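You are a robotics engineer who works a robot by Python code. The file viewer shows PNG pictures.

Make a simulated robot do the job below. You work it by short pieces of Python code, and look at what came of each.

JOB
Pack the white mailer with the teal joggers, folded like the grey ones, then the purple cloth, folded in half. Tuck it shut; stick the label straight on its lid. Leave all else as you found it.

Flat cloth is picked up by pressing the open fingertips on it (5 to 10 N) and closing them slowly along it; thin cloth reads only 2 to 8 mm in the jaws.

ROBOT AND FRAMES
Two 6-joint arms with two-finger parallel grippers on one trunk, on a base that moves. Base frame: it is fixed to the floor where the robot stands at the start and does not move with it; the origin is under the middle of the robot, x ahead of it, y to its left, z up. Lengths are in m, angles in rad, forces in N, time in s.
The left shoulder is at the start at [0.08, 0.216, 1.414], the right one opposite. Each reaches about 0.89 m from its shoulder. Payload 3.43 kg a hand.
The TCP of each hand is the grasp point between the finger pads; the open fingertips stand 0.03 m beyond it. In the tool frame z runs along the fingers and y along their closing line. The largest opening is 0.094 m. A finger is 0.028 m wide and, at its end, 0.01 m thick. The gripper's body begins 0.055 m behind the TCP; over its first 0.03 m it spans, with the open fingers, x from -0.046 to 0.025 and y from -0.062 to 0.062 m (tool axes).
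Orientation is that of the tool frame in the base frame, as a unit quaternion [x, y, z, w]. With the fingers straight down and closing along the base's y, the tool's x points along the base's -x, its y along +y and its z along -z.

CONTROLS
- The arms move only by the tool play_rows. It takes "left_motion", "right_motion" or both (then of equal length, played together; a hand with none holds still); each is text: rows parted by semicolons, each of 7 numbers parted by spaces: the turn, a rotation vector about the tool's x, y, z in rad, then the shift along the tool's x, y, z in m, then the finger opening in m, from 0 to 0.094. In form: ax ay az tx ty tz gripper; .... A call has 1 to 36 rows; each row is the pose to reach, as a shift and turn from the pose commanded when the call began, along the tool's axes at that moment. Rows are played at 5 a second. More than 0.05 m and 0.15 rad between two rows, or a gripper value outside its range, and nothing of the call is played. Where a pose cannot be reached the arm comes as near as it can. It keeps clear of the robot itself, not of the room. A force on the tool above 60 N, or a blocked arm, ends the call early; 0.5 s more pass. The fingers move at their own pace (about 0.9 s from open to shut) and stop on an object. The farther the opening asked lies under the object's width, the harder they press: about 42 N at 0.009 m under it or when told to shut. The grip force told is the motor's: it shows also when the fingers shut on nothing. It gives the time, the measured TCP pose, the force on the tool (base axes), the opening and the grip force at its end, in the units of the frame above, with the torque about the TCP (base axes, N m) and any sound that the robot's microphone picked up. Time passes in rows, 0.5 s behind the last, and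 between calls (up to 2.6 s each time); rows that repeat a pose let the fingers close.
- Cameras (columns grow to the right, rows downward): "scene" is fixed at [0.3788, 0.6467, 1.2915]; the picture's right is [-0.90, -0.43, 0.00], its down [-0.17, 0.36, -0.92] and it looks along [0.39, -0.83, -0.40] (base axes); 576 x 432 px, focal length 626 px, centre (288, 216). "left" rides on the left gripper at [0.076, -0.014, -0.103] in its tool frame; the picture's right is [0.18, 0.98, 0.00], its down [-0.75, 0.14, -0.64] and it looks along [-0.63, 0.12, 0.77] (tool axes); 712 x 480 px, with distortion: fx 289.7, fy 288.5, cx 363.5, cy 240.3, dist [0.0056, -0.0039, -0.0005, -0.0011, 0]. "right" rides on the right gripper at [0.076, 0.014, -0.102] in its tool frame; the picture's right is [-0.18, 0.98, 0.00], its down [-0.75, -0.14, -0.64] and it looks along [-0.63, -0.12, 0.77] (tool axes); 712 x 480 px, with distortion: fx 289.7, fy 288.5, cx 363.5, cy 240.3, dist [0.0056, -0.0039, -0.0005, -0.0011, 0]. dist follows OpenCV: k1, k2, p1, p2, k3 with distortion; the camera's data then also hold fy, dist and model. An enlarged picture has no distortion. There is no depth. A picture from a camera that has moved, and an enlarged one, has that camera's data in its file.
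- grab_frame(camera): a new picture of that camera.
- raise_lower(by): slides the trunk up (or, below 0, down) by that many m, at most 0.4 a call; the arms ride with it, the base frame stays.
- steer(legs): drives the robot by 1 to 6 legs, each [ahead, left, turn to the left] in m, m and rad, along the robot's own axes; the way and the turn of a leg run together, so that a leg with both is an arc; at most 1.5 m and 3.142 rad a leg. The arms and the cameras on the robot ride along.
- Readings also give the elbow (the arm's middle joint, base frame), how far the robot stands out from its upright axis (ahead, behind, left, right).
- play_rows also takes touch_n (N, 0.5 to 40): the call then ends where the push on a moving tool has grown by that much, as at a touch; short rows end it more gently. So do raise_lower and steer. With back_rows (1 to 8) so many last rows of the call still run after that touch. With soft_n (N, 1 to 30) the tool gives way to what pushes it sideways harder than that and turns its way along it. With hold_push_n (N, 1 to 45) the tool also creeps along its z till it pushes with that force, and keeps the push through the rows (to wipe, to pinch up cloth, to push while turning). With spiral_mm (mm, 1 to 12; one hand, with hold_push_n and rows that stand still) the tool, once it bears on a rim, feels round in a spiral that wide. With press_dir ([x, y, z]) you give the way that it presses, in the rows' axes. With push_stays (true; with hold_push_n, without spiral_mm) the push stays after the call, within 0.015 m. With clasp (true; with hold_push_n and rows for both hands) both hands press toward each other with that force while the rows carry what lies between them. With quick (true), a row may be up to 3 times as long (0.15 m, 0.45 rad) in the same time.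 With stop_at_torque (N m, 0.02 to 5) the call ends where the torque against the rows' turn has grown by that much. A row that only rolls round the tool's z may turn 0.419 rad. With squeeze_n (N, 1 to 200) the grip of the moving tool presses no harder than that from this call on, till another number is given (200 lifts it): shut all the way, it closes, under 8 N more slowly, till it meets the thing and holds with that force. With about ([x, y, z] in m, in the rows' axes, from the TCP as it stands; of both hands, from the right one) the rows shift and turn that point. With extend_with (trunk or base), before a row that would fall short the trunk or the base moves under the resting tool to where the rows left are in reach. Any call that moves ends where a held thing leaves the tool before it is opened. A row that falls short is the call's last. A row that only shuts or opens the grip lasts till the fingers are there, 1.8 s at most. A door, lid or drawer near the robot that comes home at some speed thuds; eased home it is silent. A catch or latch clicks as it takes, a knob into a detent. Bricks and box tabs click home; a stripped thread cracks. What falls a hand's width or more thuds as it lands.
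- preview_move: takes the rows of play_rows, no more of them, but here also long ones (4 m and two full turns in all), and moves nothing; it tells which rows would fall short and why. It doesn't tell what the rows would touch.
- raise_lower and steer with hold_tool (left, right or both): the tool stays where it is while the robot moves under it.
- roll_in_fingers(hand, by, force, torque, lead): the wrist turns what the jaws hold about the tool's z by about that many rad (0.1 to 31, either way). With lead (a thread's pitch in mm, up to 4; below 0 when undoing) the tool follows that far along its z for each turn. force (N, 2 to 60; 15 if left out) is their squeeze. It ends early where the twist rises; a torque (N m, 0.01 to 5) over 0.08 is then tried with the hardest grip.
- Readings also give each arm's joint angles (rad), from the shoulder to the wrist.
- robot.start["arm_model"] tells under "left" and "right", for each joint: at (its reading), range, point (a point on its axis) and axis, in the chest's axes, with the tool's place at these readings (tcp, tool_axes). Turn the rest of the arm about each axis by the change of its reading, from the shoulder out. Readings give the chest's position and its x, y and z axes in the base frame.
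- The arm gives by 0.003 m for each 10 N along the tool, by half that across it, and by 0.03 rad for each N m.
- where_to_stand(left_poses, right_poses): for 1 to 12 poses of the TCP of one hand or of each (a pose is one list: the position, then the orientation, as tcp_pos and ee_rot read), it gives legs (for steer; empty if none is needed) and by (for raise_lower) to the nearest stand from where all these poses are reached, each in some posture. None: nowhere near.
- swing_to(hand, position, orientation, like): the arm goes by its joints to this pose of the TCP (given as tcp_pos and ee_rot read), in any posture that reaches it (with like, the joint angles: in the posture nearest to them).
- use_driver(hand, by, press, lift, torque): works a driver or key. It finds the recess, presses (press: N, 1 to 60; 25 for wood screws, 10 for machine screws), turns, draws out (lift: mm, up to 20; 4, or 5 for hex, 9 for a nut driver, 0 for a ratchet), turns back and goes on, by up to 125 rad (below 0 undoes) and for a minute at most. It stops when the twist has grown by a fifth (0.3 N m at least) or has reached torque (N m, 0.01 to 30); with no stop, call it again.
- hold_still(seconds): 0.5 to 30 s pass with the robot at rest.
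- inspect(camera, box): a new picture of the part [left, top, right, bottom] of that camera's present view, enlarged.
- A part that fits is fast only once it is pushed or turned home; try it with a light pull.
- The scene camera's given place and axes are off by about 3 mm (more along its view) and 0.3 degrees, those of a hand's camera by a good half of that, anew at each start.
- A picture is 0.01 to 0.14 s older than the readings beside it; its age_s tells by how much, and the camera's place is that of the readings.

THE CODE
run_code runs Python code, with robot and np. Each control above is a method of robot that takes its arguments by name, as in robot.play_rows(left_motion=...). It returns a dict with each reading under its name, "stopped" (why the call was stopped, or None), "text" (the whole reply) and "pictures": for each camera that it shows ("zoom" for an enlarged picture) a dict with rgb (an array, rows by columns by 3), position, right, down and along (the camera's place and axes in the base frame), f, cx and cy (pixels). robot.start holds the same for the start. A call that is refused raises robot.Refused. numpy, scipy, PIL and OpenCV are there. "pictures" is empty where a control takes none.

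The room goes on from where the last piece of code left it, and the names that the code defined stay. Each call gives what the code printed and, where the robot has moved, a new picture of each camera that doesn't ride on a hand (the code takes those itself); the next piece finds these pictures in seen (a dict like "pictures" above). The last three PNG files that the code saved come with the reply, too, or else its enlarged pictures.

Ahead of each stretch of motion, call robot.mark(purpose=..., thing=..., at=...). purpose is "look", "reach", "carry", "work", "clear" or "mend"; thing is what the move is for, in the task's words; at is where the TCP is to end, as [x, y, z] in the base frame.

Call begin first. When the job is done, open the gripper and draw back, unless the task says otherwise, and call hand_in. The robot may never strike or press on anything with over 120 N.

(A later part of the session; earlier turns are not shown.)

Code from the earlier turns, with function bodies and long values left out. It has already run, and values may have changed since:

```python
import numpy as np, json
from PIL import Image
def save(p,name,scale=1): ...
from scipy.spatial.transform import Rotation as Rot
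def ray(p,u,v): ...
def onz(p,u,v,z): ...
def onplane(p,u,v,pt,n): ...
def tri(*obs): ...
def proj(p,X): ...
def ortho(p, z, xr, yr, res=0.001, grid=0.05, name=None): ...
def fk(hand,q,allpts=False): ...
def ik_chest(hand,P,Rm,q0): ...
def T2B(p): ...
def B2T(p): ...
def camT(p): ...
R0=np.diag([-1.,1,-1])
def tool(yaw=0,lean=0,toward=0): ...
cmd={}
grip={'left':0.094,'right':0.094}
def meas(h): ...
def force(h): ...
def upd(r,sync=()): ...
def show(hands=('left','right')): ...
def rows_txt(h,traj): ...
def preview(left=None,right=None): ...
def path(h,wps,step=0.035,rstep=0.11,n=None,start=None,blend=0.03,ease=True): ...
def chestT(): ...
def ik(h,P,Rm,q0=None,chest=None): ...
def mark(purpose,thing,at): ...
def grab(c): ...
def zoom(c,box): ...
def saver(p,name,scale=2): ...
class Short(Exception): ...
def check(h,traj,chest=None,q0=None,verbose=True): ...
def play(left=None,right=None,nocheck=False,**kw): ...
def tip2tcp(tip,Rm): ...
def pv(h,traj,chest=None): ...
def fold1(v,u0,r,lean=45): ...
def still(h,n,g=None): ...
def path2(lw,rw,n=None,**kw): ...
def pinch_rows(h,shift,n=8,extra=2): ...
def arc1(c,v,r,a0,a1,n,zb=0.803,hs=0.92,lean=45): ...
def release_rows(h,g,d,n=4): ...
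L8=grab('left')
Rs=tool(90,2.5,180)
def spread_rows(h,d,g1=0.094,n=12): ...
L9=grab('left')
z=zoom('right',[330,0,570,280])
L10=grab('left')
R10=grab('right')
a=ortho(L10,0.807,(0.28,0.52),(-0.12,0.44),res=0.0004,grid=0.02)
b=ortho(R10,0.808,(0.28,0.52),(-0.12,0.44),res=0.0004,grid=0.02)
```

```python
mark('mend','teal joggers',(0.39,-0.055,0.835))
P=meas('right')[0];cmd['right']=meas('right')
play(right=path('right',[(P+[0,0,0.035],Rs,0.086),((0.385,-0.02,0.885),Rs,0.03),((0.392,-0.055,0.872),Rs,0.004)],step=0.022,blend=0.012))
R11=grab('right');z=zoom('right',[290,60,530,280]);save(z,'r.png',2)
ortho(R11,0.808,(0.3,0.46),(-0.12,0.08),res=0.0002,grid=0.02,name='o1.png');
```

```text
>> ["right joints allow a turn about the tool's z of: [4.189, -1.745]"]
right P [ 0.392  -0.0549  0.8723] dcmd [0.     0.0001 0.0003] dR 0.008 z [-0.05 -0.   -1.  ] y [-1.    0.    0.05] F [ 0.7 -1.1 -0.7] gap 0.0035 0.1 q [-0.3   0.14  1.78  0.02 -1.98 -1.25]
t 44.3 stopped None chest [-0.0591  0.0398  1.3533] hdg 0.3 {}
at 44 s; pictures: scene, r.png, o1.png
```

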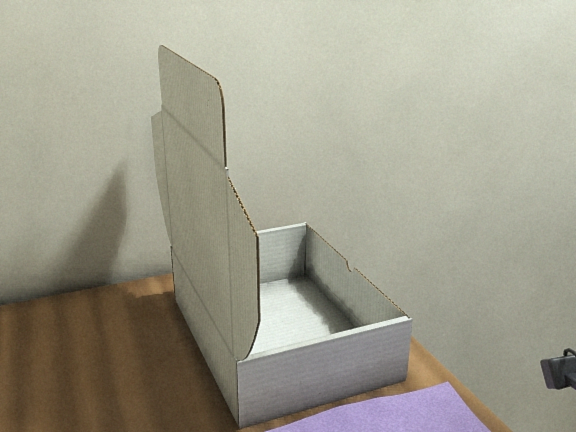

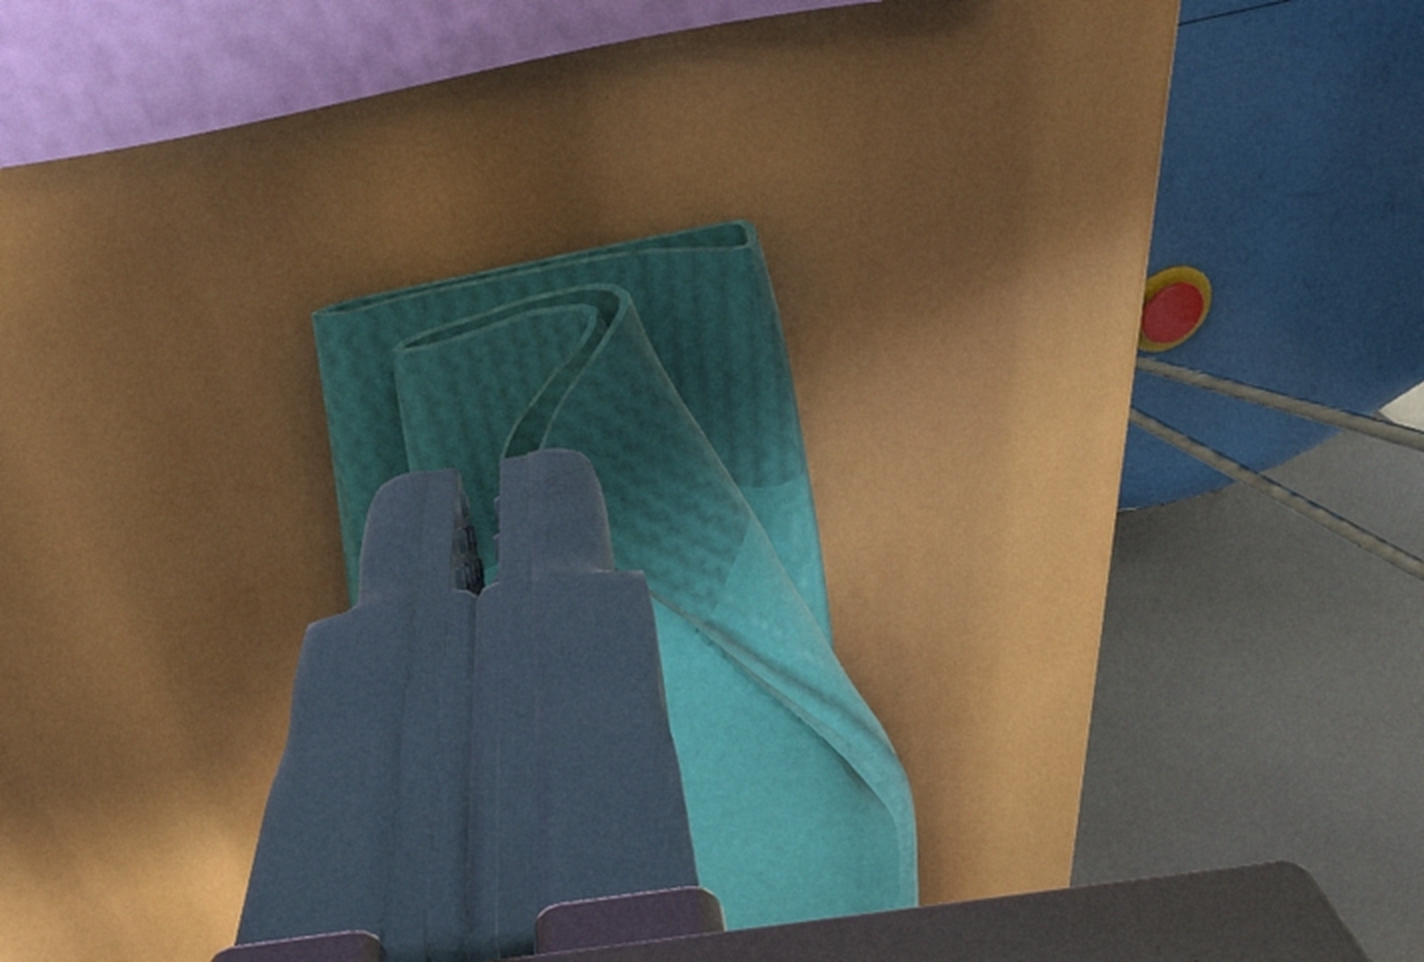

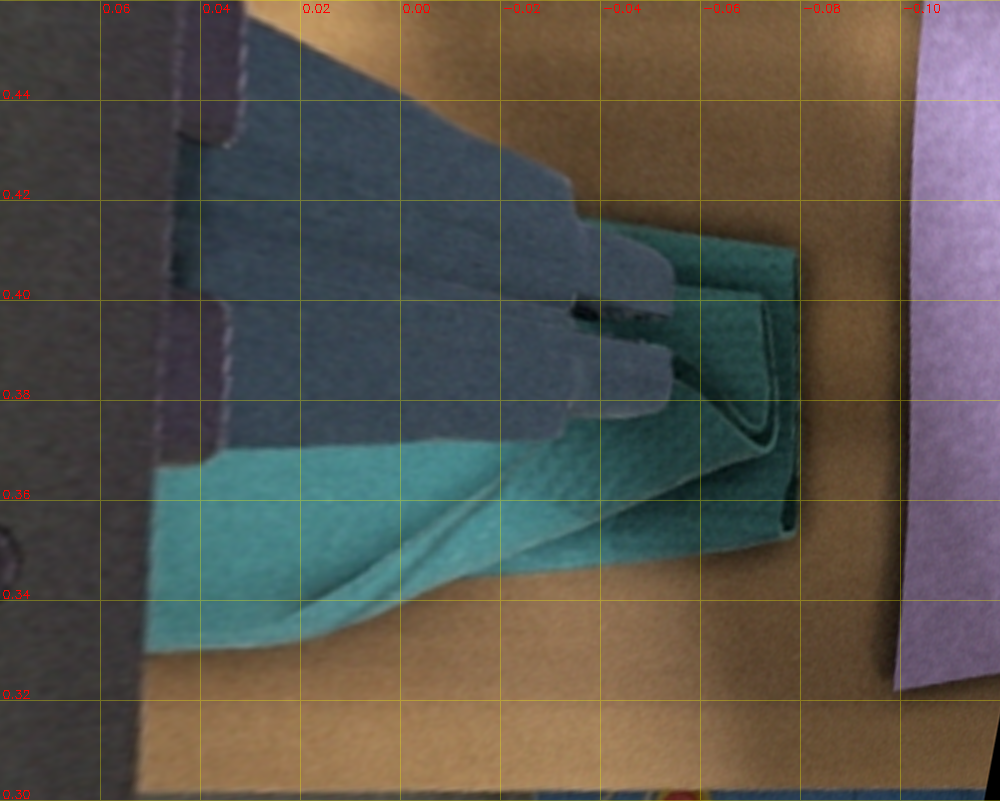

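```python
play(right=path('right',[((0.404,-0.052,0.858),),((0.403,-0.052,0.842),),((0.391,-0.052,0.839),)],step=0.012,blend=0.003),quiet=True)
play(right=still('right',6),hold_push_n=7)
play(right=spread_rows('right',Rs[:,1],g1=0.056,n=7))
R11=grab('right');z=zoom('right',[270,60,510,280]);save(z,'r.png',2)
ortho(R11,0.807,(0.3,0.46),(-0.12,0.08),res=0.0002,grid=0.02,name='o1.png');
```

```text
>> ['left_mean force: [0.64, -0.5, 3.52]', 'right_mean force: [-0.17, 1.94, 2.99]', "right joints allow a turn about the tool's z of: [4.189, -1.745]"]
right P [ 0.391  -0.0519  0.8346] dcmd [0. 0. 0.] dR 0.000 z [-0.05 -0.   -1.  ] y [-1.    0.    0.05] F [1.2 1.5 6.5] gap 0.0035 0.2 q [-0.31  0.13  1.69  0.02 -1.86 -1.25]
t 47.6 stopped None chest [-0.0593  0.0399  1.3534] hdg 0.3 {}
>> ["right joints allow a turn about the tool's z of: [4.189, -1.745]"]
right P [ 0.3645 -0.052   0.8343] dcmd [-0.0005 -0.     -0.0014] dR 0.007 z [-0.04 -0.   -1.  ] y [-1.    0.    0.04] F [3.8 1.4 1.7] gap 0.0555 0.0 q [-0.33  0.05  1.78  0.01 -1.87 -1.23]
t 50.6 stopped None chest [-0.0591  0.0399  1.3533] hdg 0.3 {}
at 51 s; pictures: scene, r.png, o1.png
```

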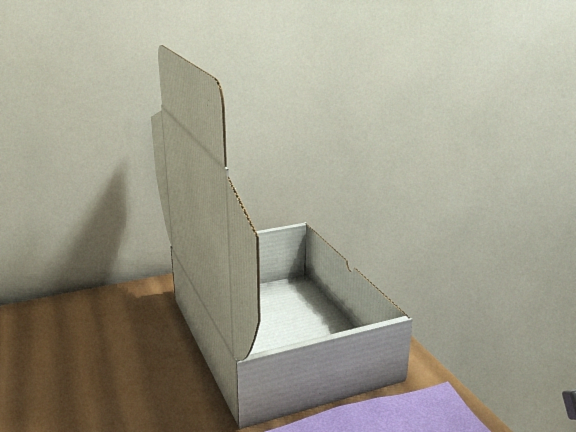

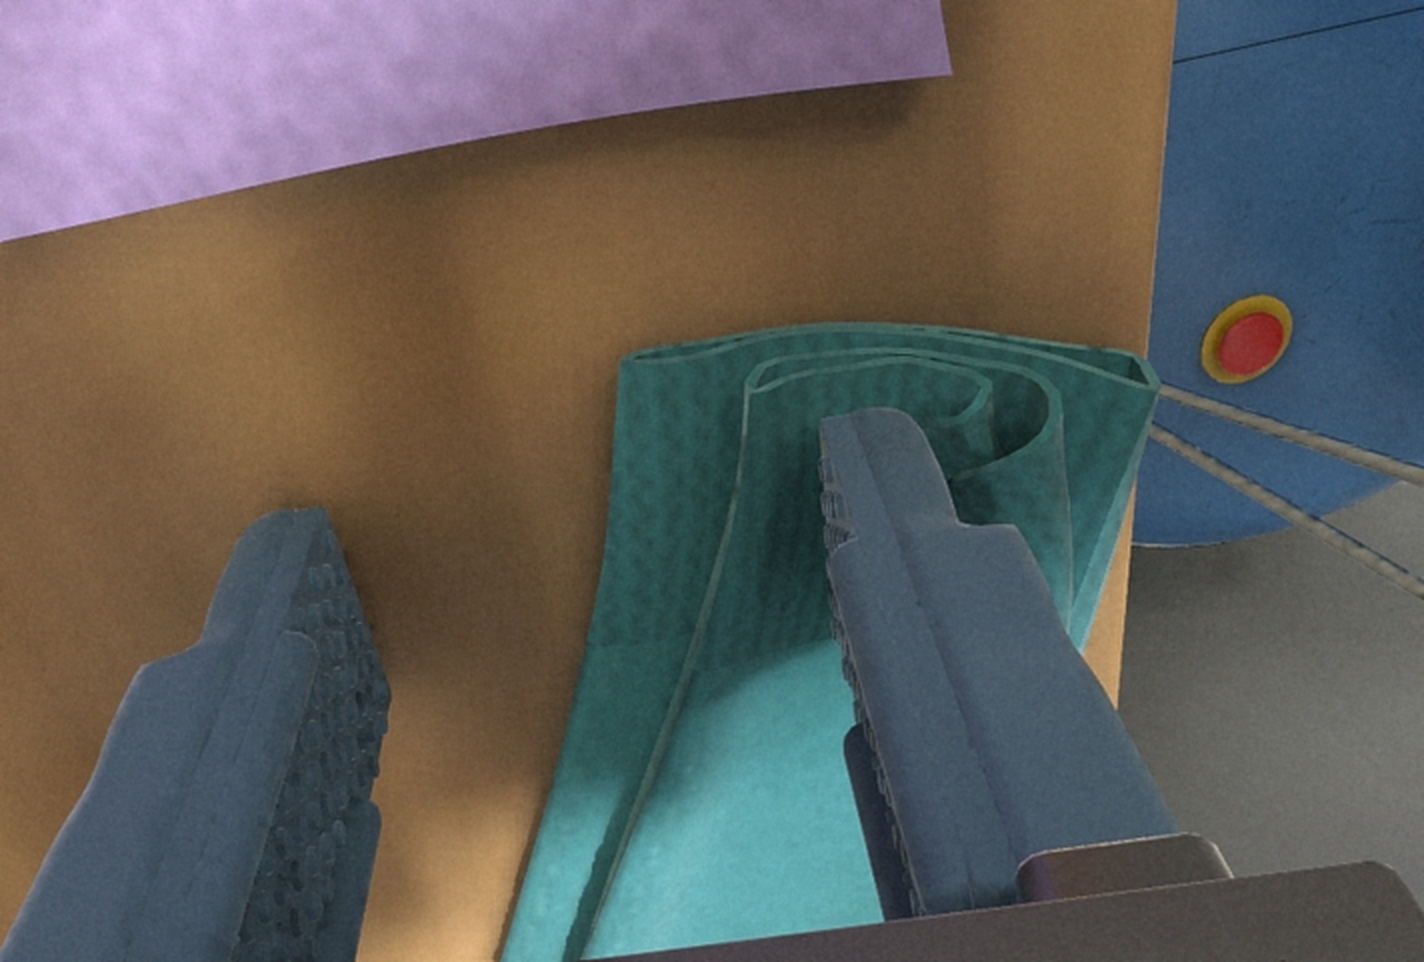

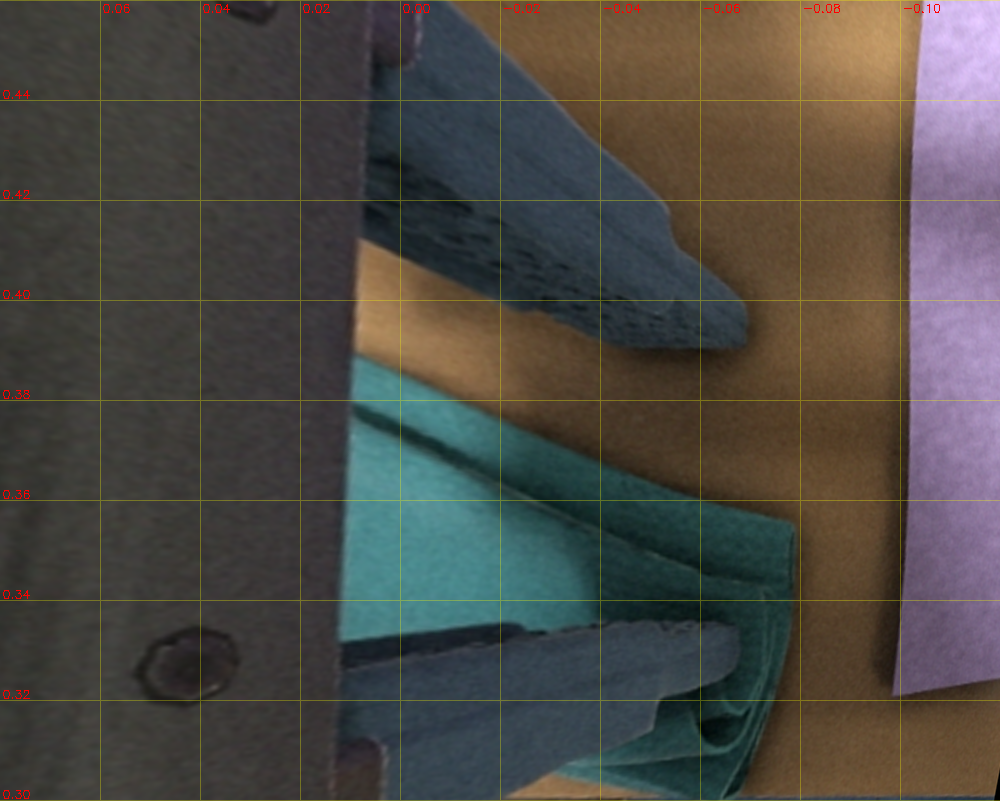

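```python
mark('mend','teal joggers',(0.42,-0.054,0.835))
cmd['right']=meas('right');P,Rm=cmd['right']
play(right=path('right',[(P+[0.058,-0.002,0],Rm)],n=8),hold_push_n=5)
R11=grab('right');z=zoom('right',[270,60,510,280]);save(z,'r.png',2)
ortho(R11,0.807,(0.3,0.46),(-0.12,0.08),res=0.0002,grid=0.02,name='o1.png');
```

```text
>> ["right joints allow a turn about the tool's z of: [4.189, -1.571]"]
right P [ 0.4214 -0.054   0.8327] dcmd [0. 0. 0.] dR 0.000 z [-0.06 -0.   -1.  ] y [-1.    0.    0.06] F [-3.1 -0.4  5.9] gap 0.056 0.8 q [-0.28  0.21  1.57  0.02 -1.84 -1.28]
t 52.6 stopped None chest [-0.0598  0.04    1.3534] hdg 0.3 {}
at 53 s; pictures: scene, r.png, o1.png
```

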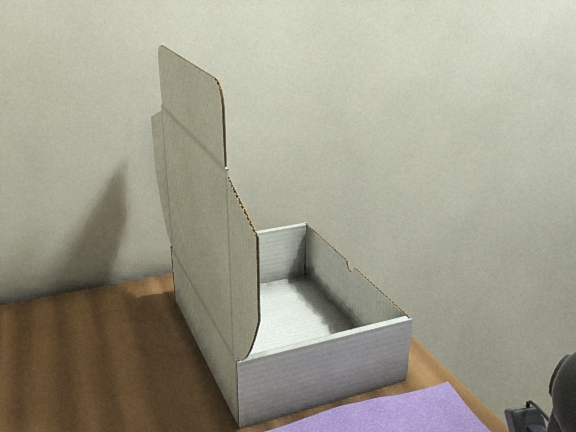

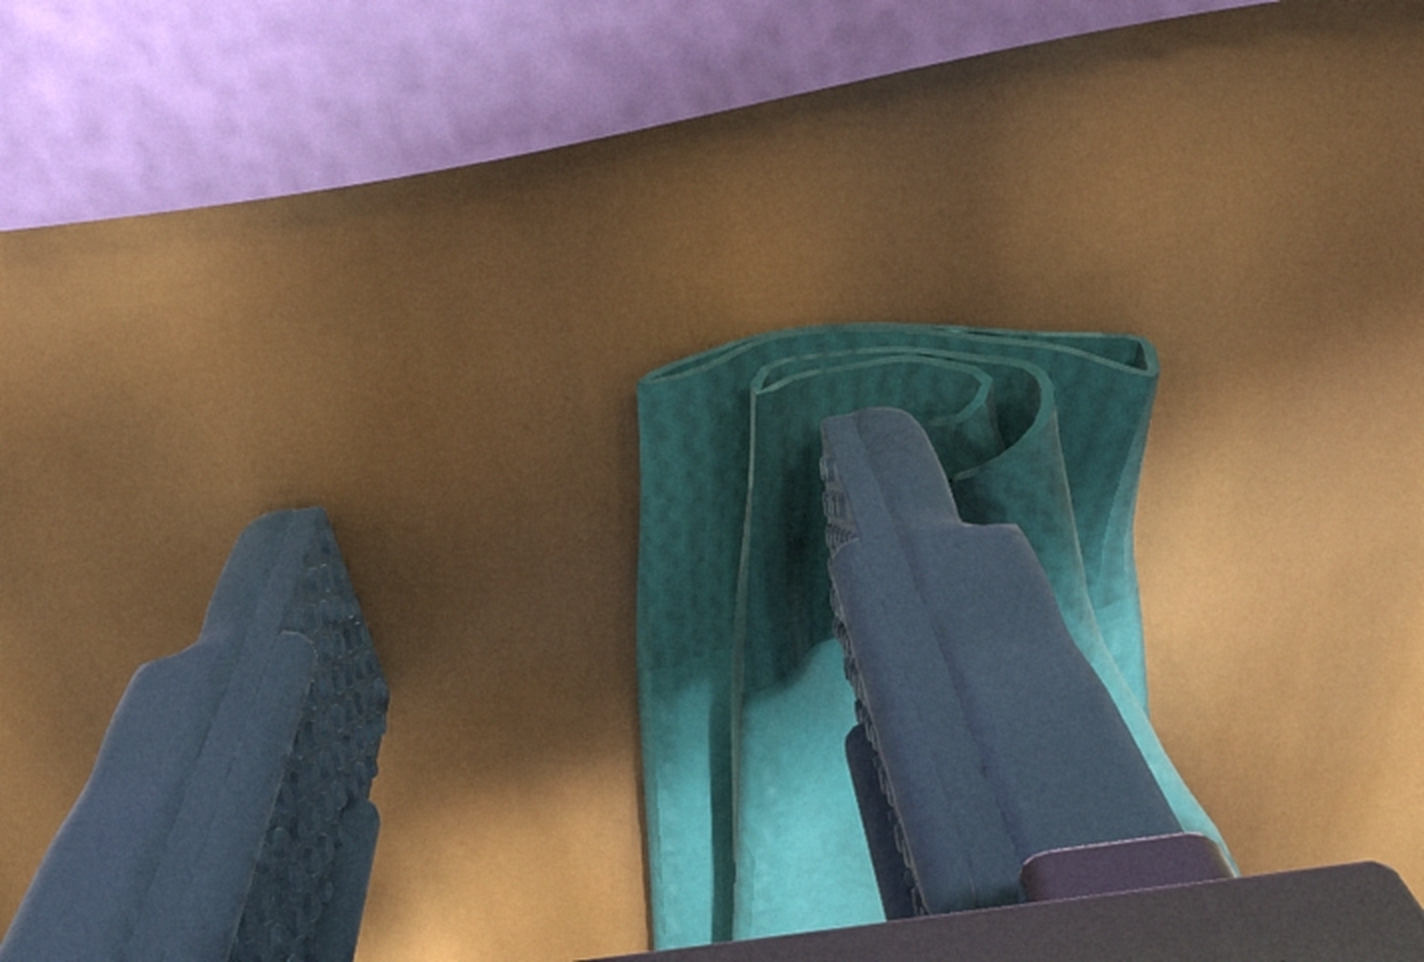

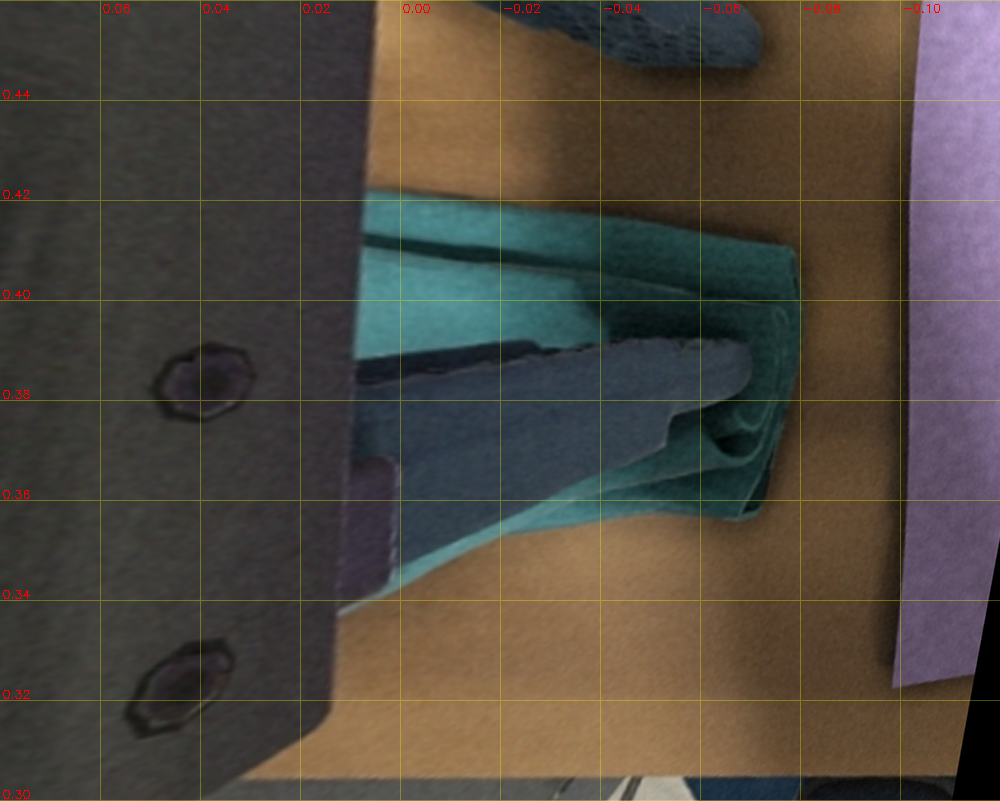

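```python
def from_far_tip(tipP,g,dh):
    Rm=tool(90,np.degrees(np.arctan2(dh,g+0.01)),180)
    return (np.array(tipP)-0.03*Rm[:,2]+(g/2+0.005)*Rm[:,1],Rm,g)
cmd['right']=meas('right');P,Rm=cmd['right']
w=from_far_tip((0.400,-0.054,0.812),0.004,0.0022);w2=from_far_tip((0.3935,-0.054,0.809),0.004,0.0022)
play(right=path('right',[(P+[0,0,0.016],Rm,0.056),(w[0]+[0,0,0.006],w[1],0.004),w2],step=0.009,blend=0.003),quiet=True)
play(right=still('right',6),hold_push_n=7)
P,Rm=meas('right');cmd['right']=(P,Rm)
tip=P+0.03*Rm[:,2]-(0.002+0.005)*Rm[:,1];print(tip)
tr=[]
for k in range(1,10):
    g=0.004+0.044*min(1,k/8);gl=0.004+0.044*np.clip((k-0.8)/8,0,1)
    a=from_far_tip(tip,gl,0.0022);tr.append((a[0],a[1],g))
play(right=tr)
R11=grab('right');z=zoom('right',[270,60,510,280]);save(z,'r.png',2)
ortho(R11,0.807,(0.3,0.46),(-0.12,0.08),res=0.0002,grid=0.02,name='o1.png');
```

```text
>> ['left_mean force: [0.39, -0.73, 3.45]', 'right_mean force: [0.18, 2.3, 4.71]', "right joints allow a turn about the tool's z of: [4.189, -1.745]"]
right P [ 0.392  -0.0535  0.8349] dcmd [0. 0. 0.] dR 0.000 z [-0.14 -0.   -0.99] y [-0.99 -0.    0.14] F [1.9 0.4 6.8] gap 0.003 0.0 q [-0.29  0.18  1.62  0.04 -1.93 -1.26]
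t 55.9 stopped None chest [-0.0597  0.0397  1.3534] hdg 0.3 {}
[ 0.3945 -0.0535  0.8042]
>> ["right joints allow a turn about the tool's z of: [4.189, -1.745]"]
right P [ 0.3676 -0.0538  0.8349] dcmd [ 0.0009 -0.0003 -0.0004] dR 0.008 z [-0.03  0.   -1.  ] y [-1.    0.    0.03] F [1.9 0.9 5.3] gap 0.0485 1.2 q [-0.33  0.05  1.78  0.01 -1.86 -1.23]
t 58.8 stopped None chest [-0.0595  0.0398  1.3534] hdg 0.3 {}
at 59 s; pictures: scene, r.png, o1.png
```

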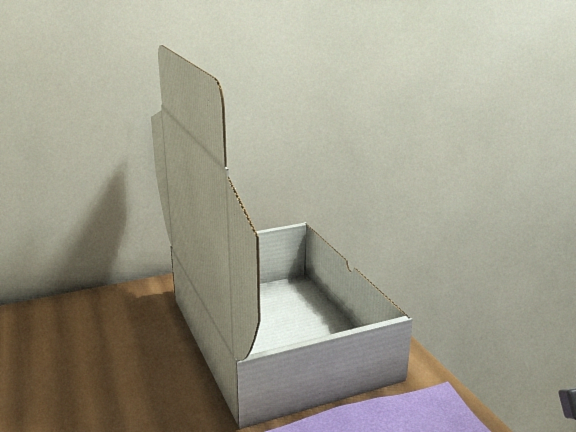

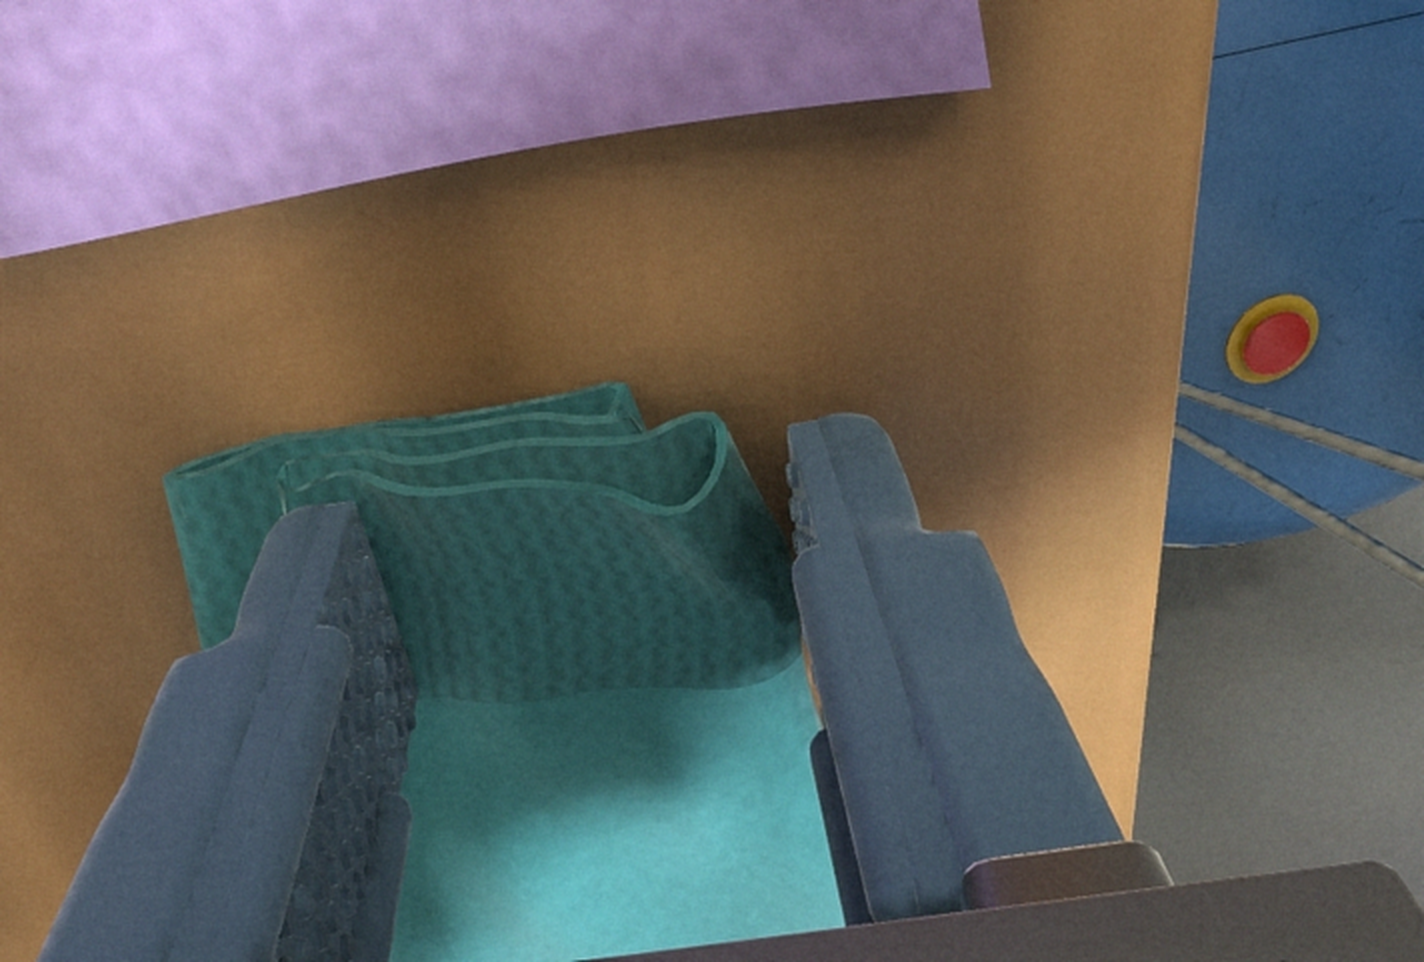

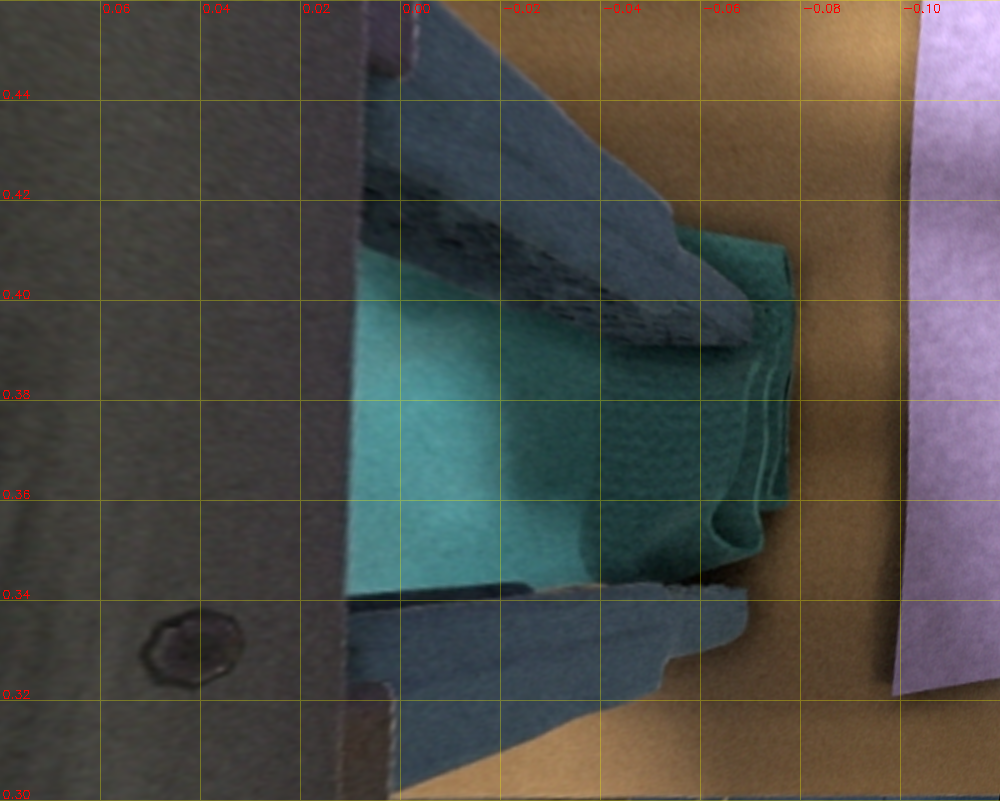

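```python
def tool2(yaw=0,fwd=0,side=0):
    """fingers down, yawed, then tipped toward +v by side and toward +u by fwd (deg)"""
    return Rot.from_euler('y',-fwd,degrees=True).as_matrix()@Rot.from_euler('x',side,degrees=True).as_matrix()@Rot.from_euler('z',yaw,degrees=True).as_matrix()@R0
mark('reach','teal joggers',(0.378,-0.05,0.835))
upd(robot.raise_lower(by=0.08),('left','right'))
mv=path2([((0.41,0.17,0.975),tool2(0,4,0),0.06)],[((0.39,-0.24,0.98),tool2(0,5,22),0.05)])
check('left',mv['left']);check('right',mv['right'])
play(**mv)
L12=grab('left');R12=grab('right');save(L12,'l.png',1.5);save(R12,'r.png',1.5)
a=ortho(L12,0.806,(0.28,0.52),(-0.12,0.44),res=0.0004,grid=0.02);b=ortho(R12,0.806,(0.28,0.52),(-0.12,0.44),res=0.0004,grid=0.02)
Image.fromarray(np.vstack([a,b])).save('o1.png')
```

```text
left n 16 err 0.0000 margins [1.64 1.26 0.68 2.84 0.07 1.51] maxdq 0.09 elbow [0.1  0.24 1.08] [0.1  0.26 1.08]
right n 16 err 0.0013 margins [1.48 1.2  0.68 2.43 0.   1.79] maxdq 0.08 elbow [ 0.07 -0.2   1.07] [ 0.09 -0.16  1.08]
>> ["left joints allow a turn about the tool's z of: [3.142, -2.793]", "right joints allow a turn about the tool's z of: [3.142, -2.793]"]
left P [0.4113 0.17   0.9751] dcmd [ 0.0013 -0.      0.0001] dR 0.005 z [ 0.07 -0.   -1.  ] y [-0.  1. -0.] F [-0.6 -0.8 -1.6] gap 0.0597 0.1 q [-0.23  0.13  1.88 -0.01 -1.94  0.22]
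right P [ 0.3905 -0.2398  0.98  ] dcmd [ 0.0005  0.0002 -0.    ] dR 0.007 z [ 0.08  0.38 -0.92] y [-0.04  0.93  0.38] F [ 2.4 -0.6  0.3] gap 0.0483 0.1 q [ 0.39  0.1   1.88  0.44 -2.01 -0.22]
t 64.4 stopped None chest [-0.0589  0.0398  1.4331] hdg 0.3 {}
at 64 s; pictures: scene, l.png, r.png, o1.png
```

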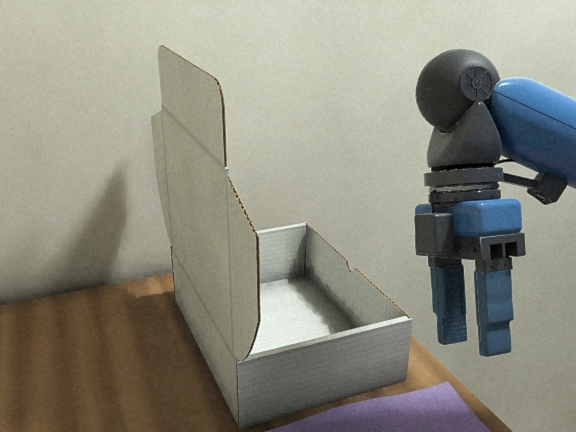

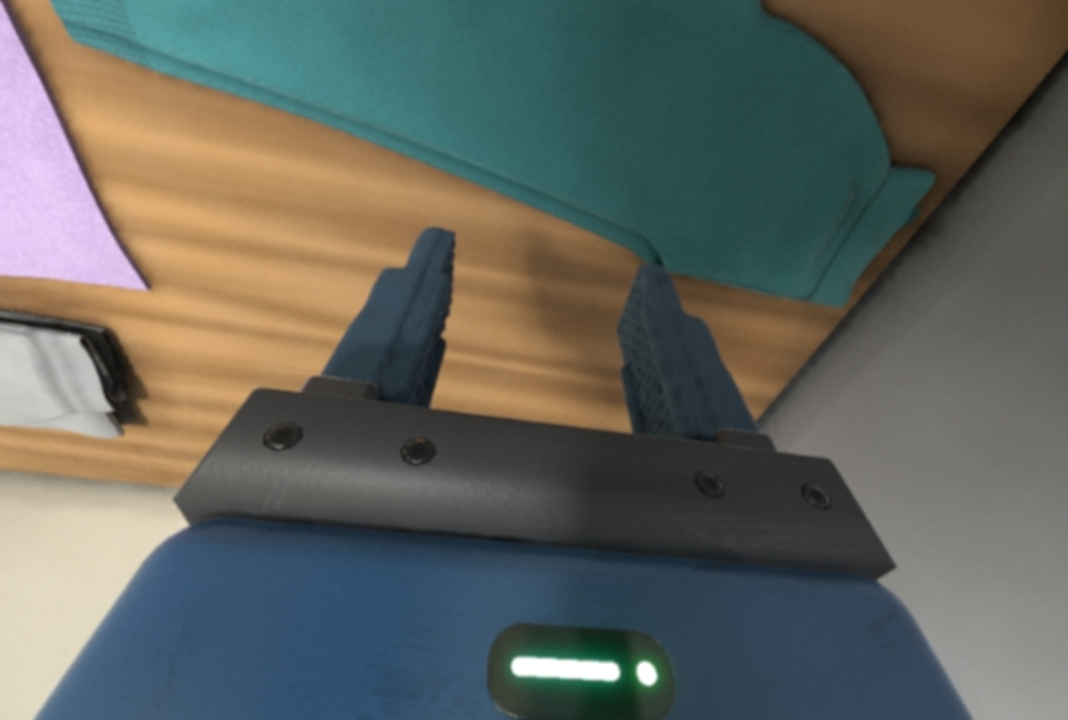

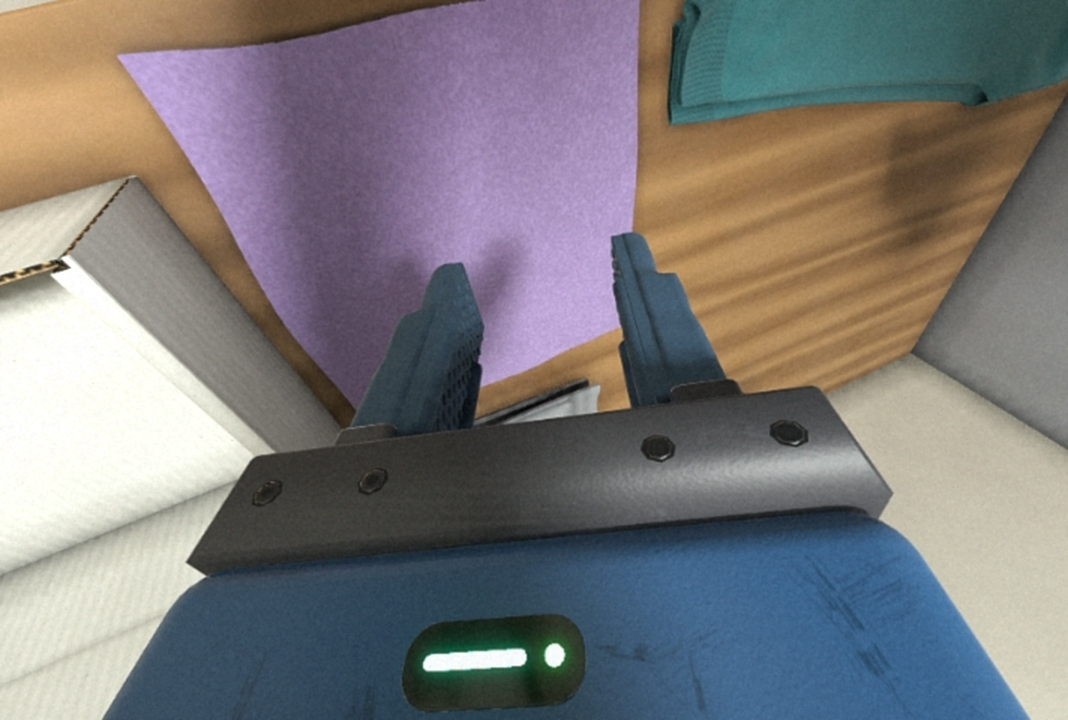

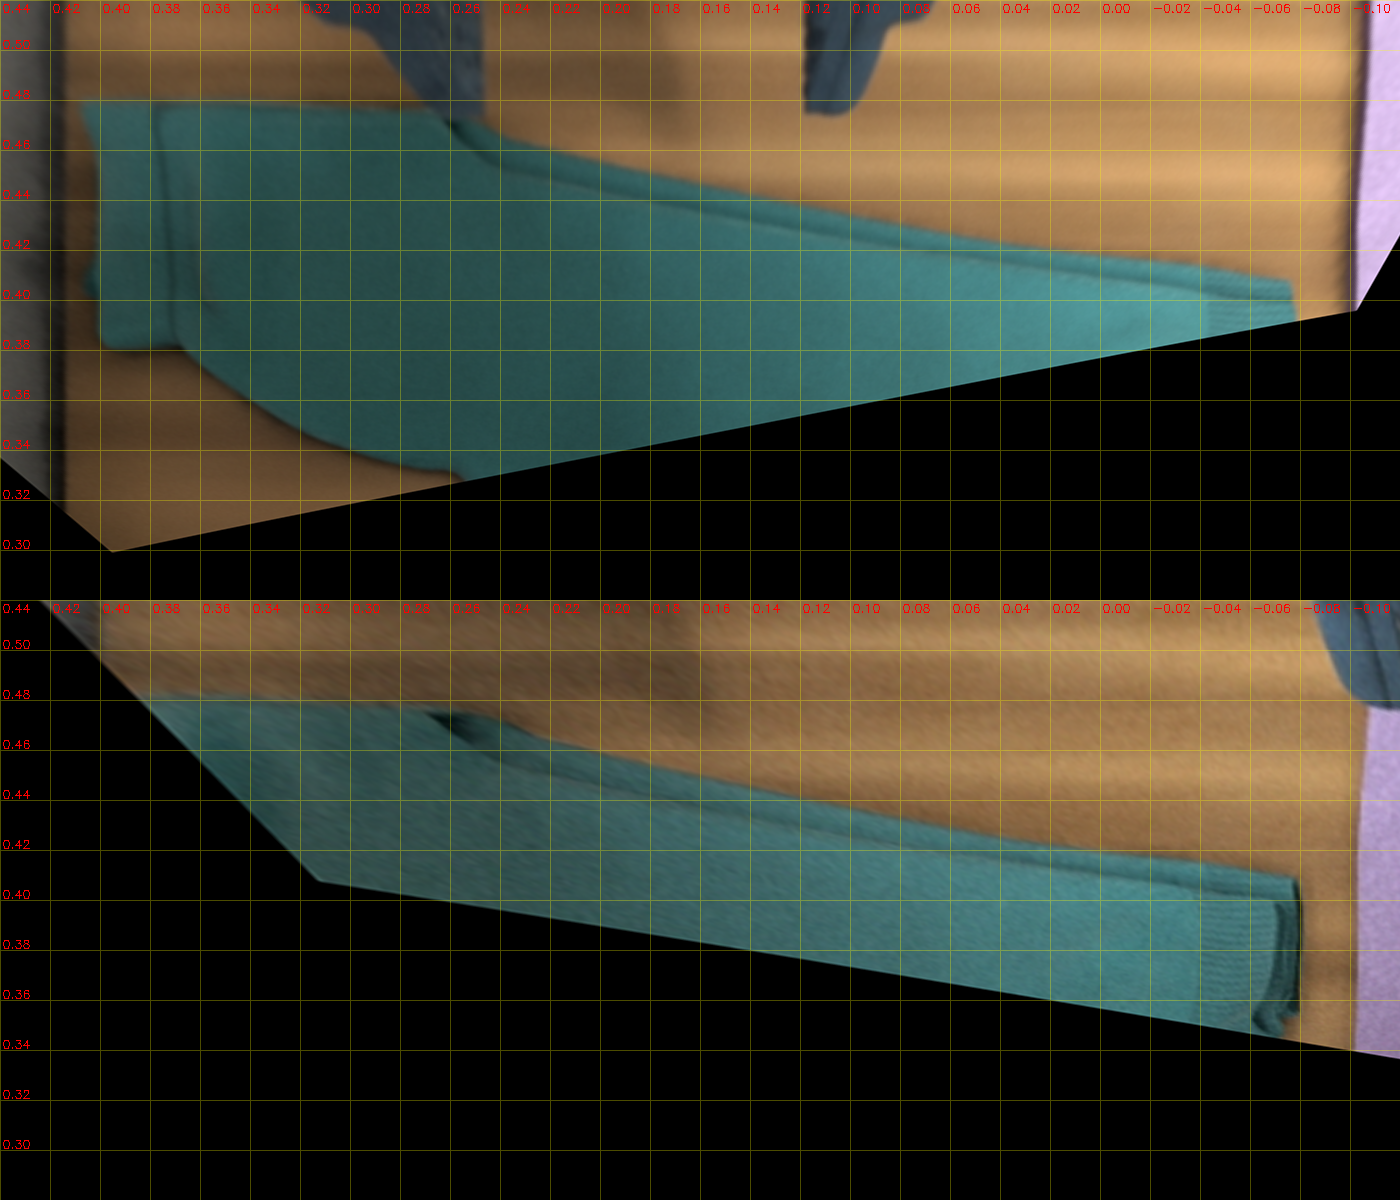

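```python
Rv=tool(0)
play(left=path('left',[((0.382,-0.04,0.885),Rv,0.04),((0.378,-0.0475,0.862),Rv,0.04),((0.378,-0.0475,0.840),Rv,0.04)],blend=0.012,step=0.03),quiet=True)
play(left=still('left',6),hold_push_n=7)
a=zoom('left',[260,100,470,270]);save(a,'l0.png',1.5)
play(left=pinch_rows('left',(0,0.012,0),n=8,extra=3),hold_push_n=7)
a=zoom('left',[260,100,470,270]);save(a,'l.png',1.5)
```

```text
>> ['left_mean force: [-0.48, -0.86, 3.13]', 'right_mean force: [2.06, 1.47, 0.31]', "left joints allow a turn about the tool's z of: [3.665, -2.269]"]
left P [ 0.3791 -0.0481  0.8339] dcmd [0. 0. 0.] dR 0.000 z [ 0. -0. -1.] y [-0.  1. -0.] F [-2.   0.6  7.5] gap 0.0398 0.1 q [-0.71  0.34  1.14 -0.   -1.48  0.7 ]
t 68.4 stopped None chest [-0.0595  0.0401  1.4331] hdg 0.3 {}
>> ['left_mean force: [1.76, -1.87, 8.14]', 'right_mean force: [2.06, 1.47, 0.31]', "left joints allow a turn about the tool's z of: [3.665, -2.269]"]
left P [ 0.3801 -0.0364  0.8344] dcmd [0. 0. 0.] dR 0.000 z [ 0.   -0.01 -1.  ] y [ 0.    1.   -0.01] F [-1.  -2.2  5.4] gap 0.0075 11.0 q [-0.68  0.32  1.18  0.   -1.49  0.68]
t 70.9 stopped None chest [-0.0593  0.0396  1.433 ] hdg 0.3 {}
at 71 s; pictures: scene, l0.png, l.png
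```

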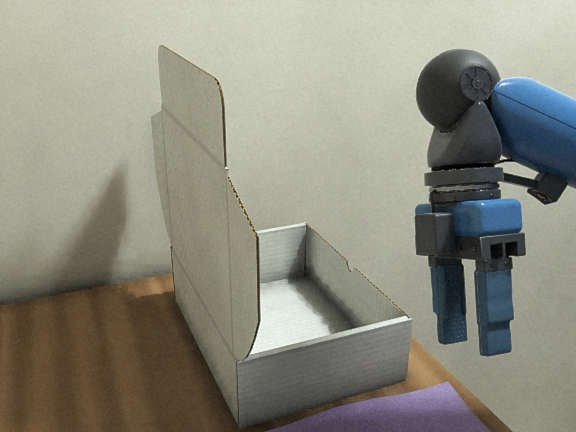

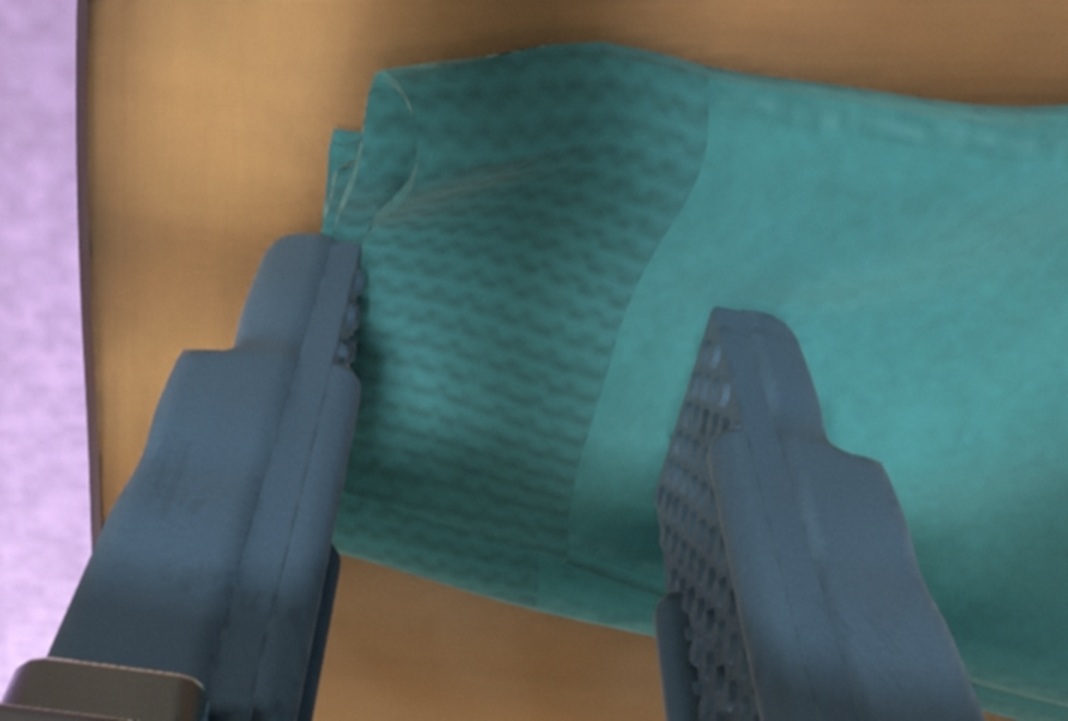

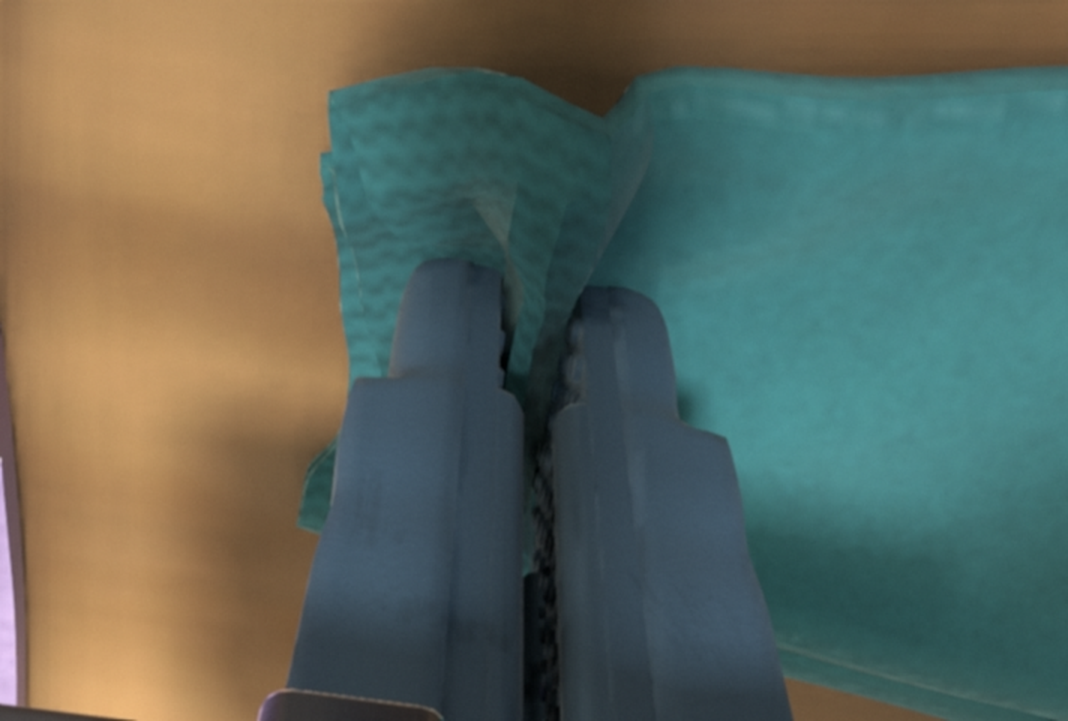

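```python
mark('work','teal joggers',(0.378,-0.10,0.865))
Ra=tool2(0,0,-8)
play(left=path('left',[(tip2tcp((0.379,-0.042,0.825),Rv),Rv,0),(tip2tcp((0.379,-0.103,0.836),Ra),Ra,0)],step=0.014,blend=0.008))
R13=grab('right');L13=grab('left');save(R13,'r0.png',1.5);save(L13,'l.png',1.5)
uv=proj(R13,[0.379,-0.1,0.83])[0];z=zoom('right',[uv[0]-60,max(0,uv[1]-45),uv[0]+60,uv[1]+45]);save(z,'r.png',1.7)
```

```text
>> ["left joints allow a turn about the tool's z of: [3.665, -2.269]"]
left P [ 0.3784 -0.0982  0.8627] dcmd [-0.0006  0.0006 -0.003 ] dR 0.006 z [ 0.   -0.13 -0.99] y [-0.    0.99 -0.13] F [ 0.1  1.3 -0.1] gap 0.0075 10.5 q [-0.74  0.38  1.17  0.1  -1.46  0.74]
t 73.0 stopped None chest [-0.0588  0.0399  1.4331] hdg 0.3 {}
at 73 s; pictures: scene, r0.png, l.png, r.png
```

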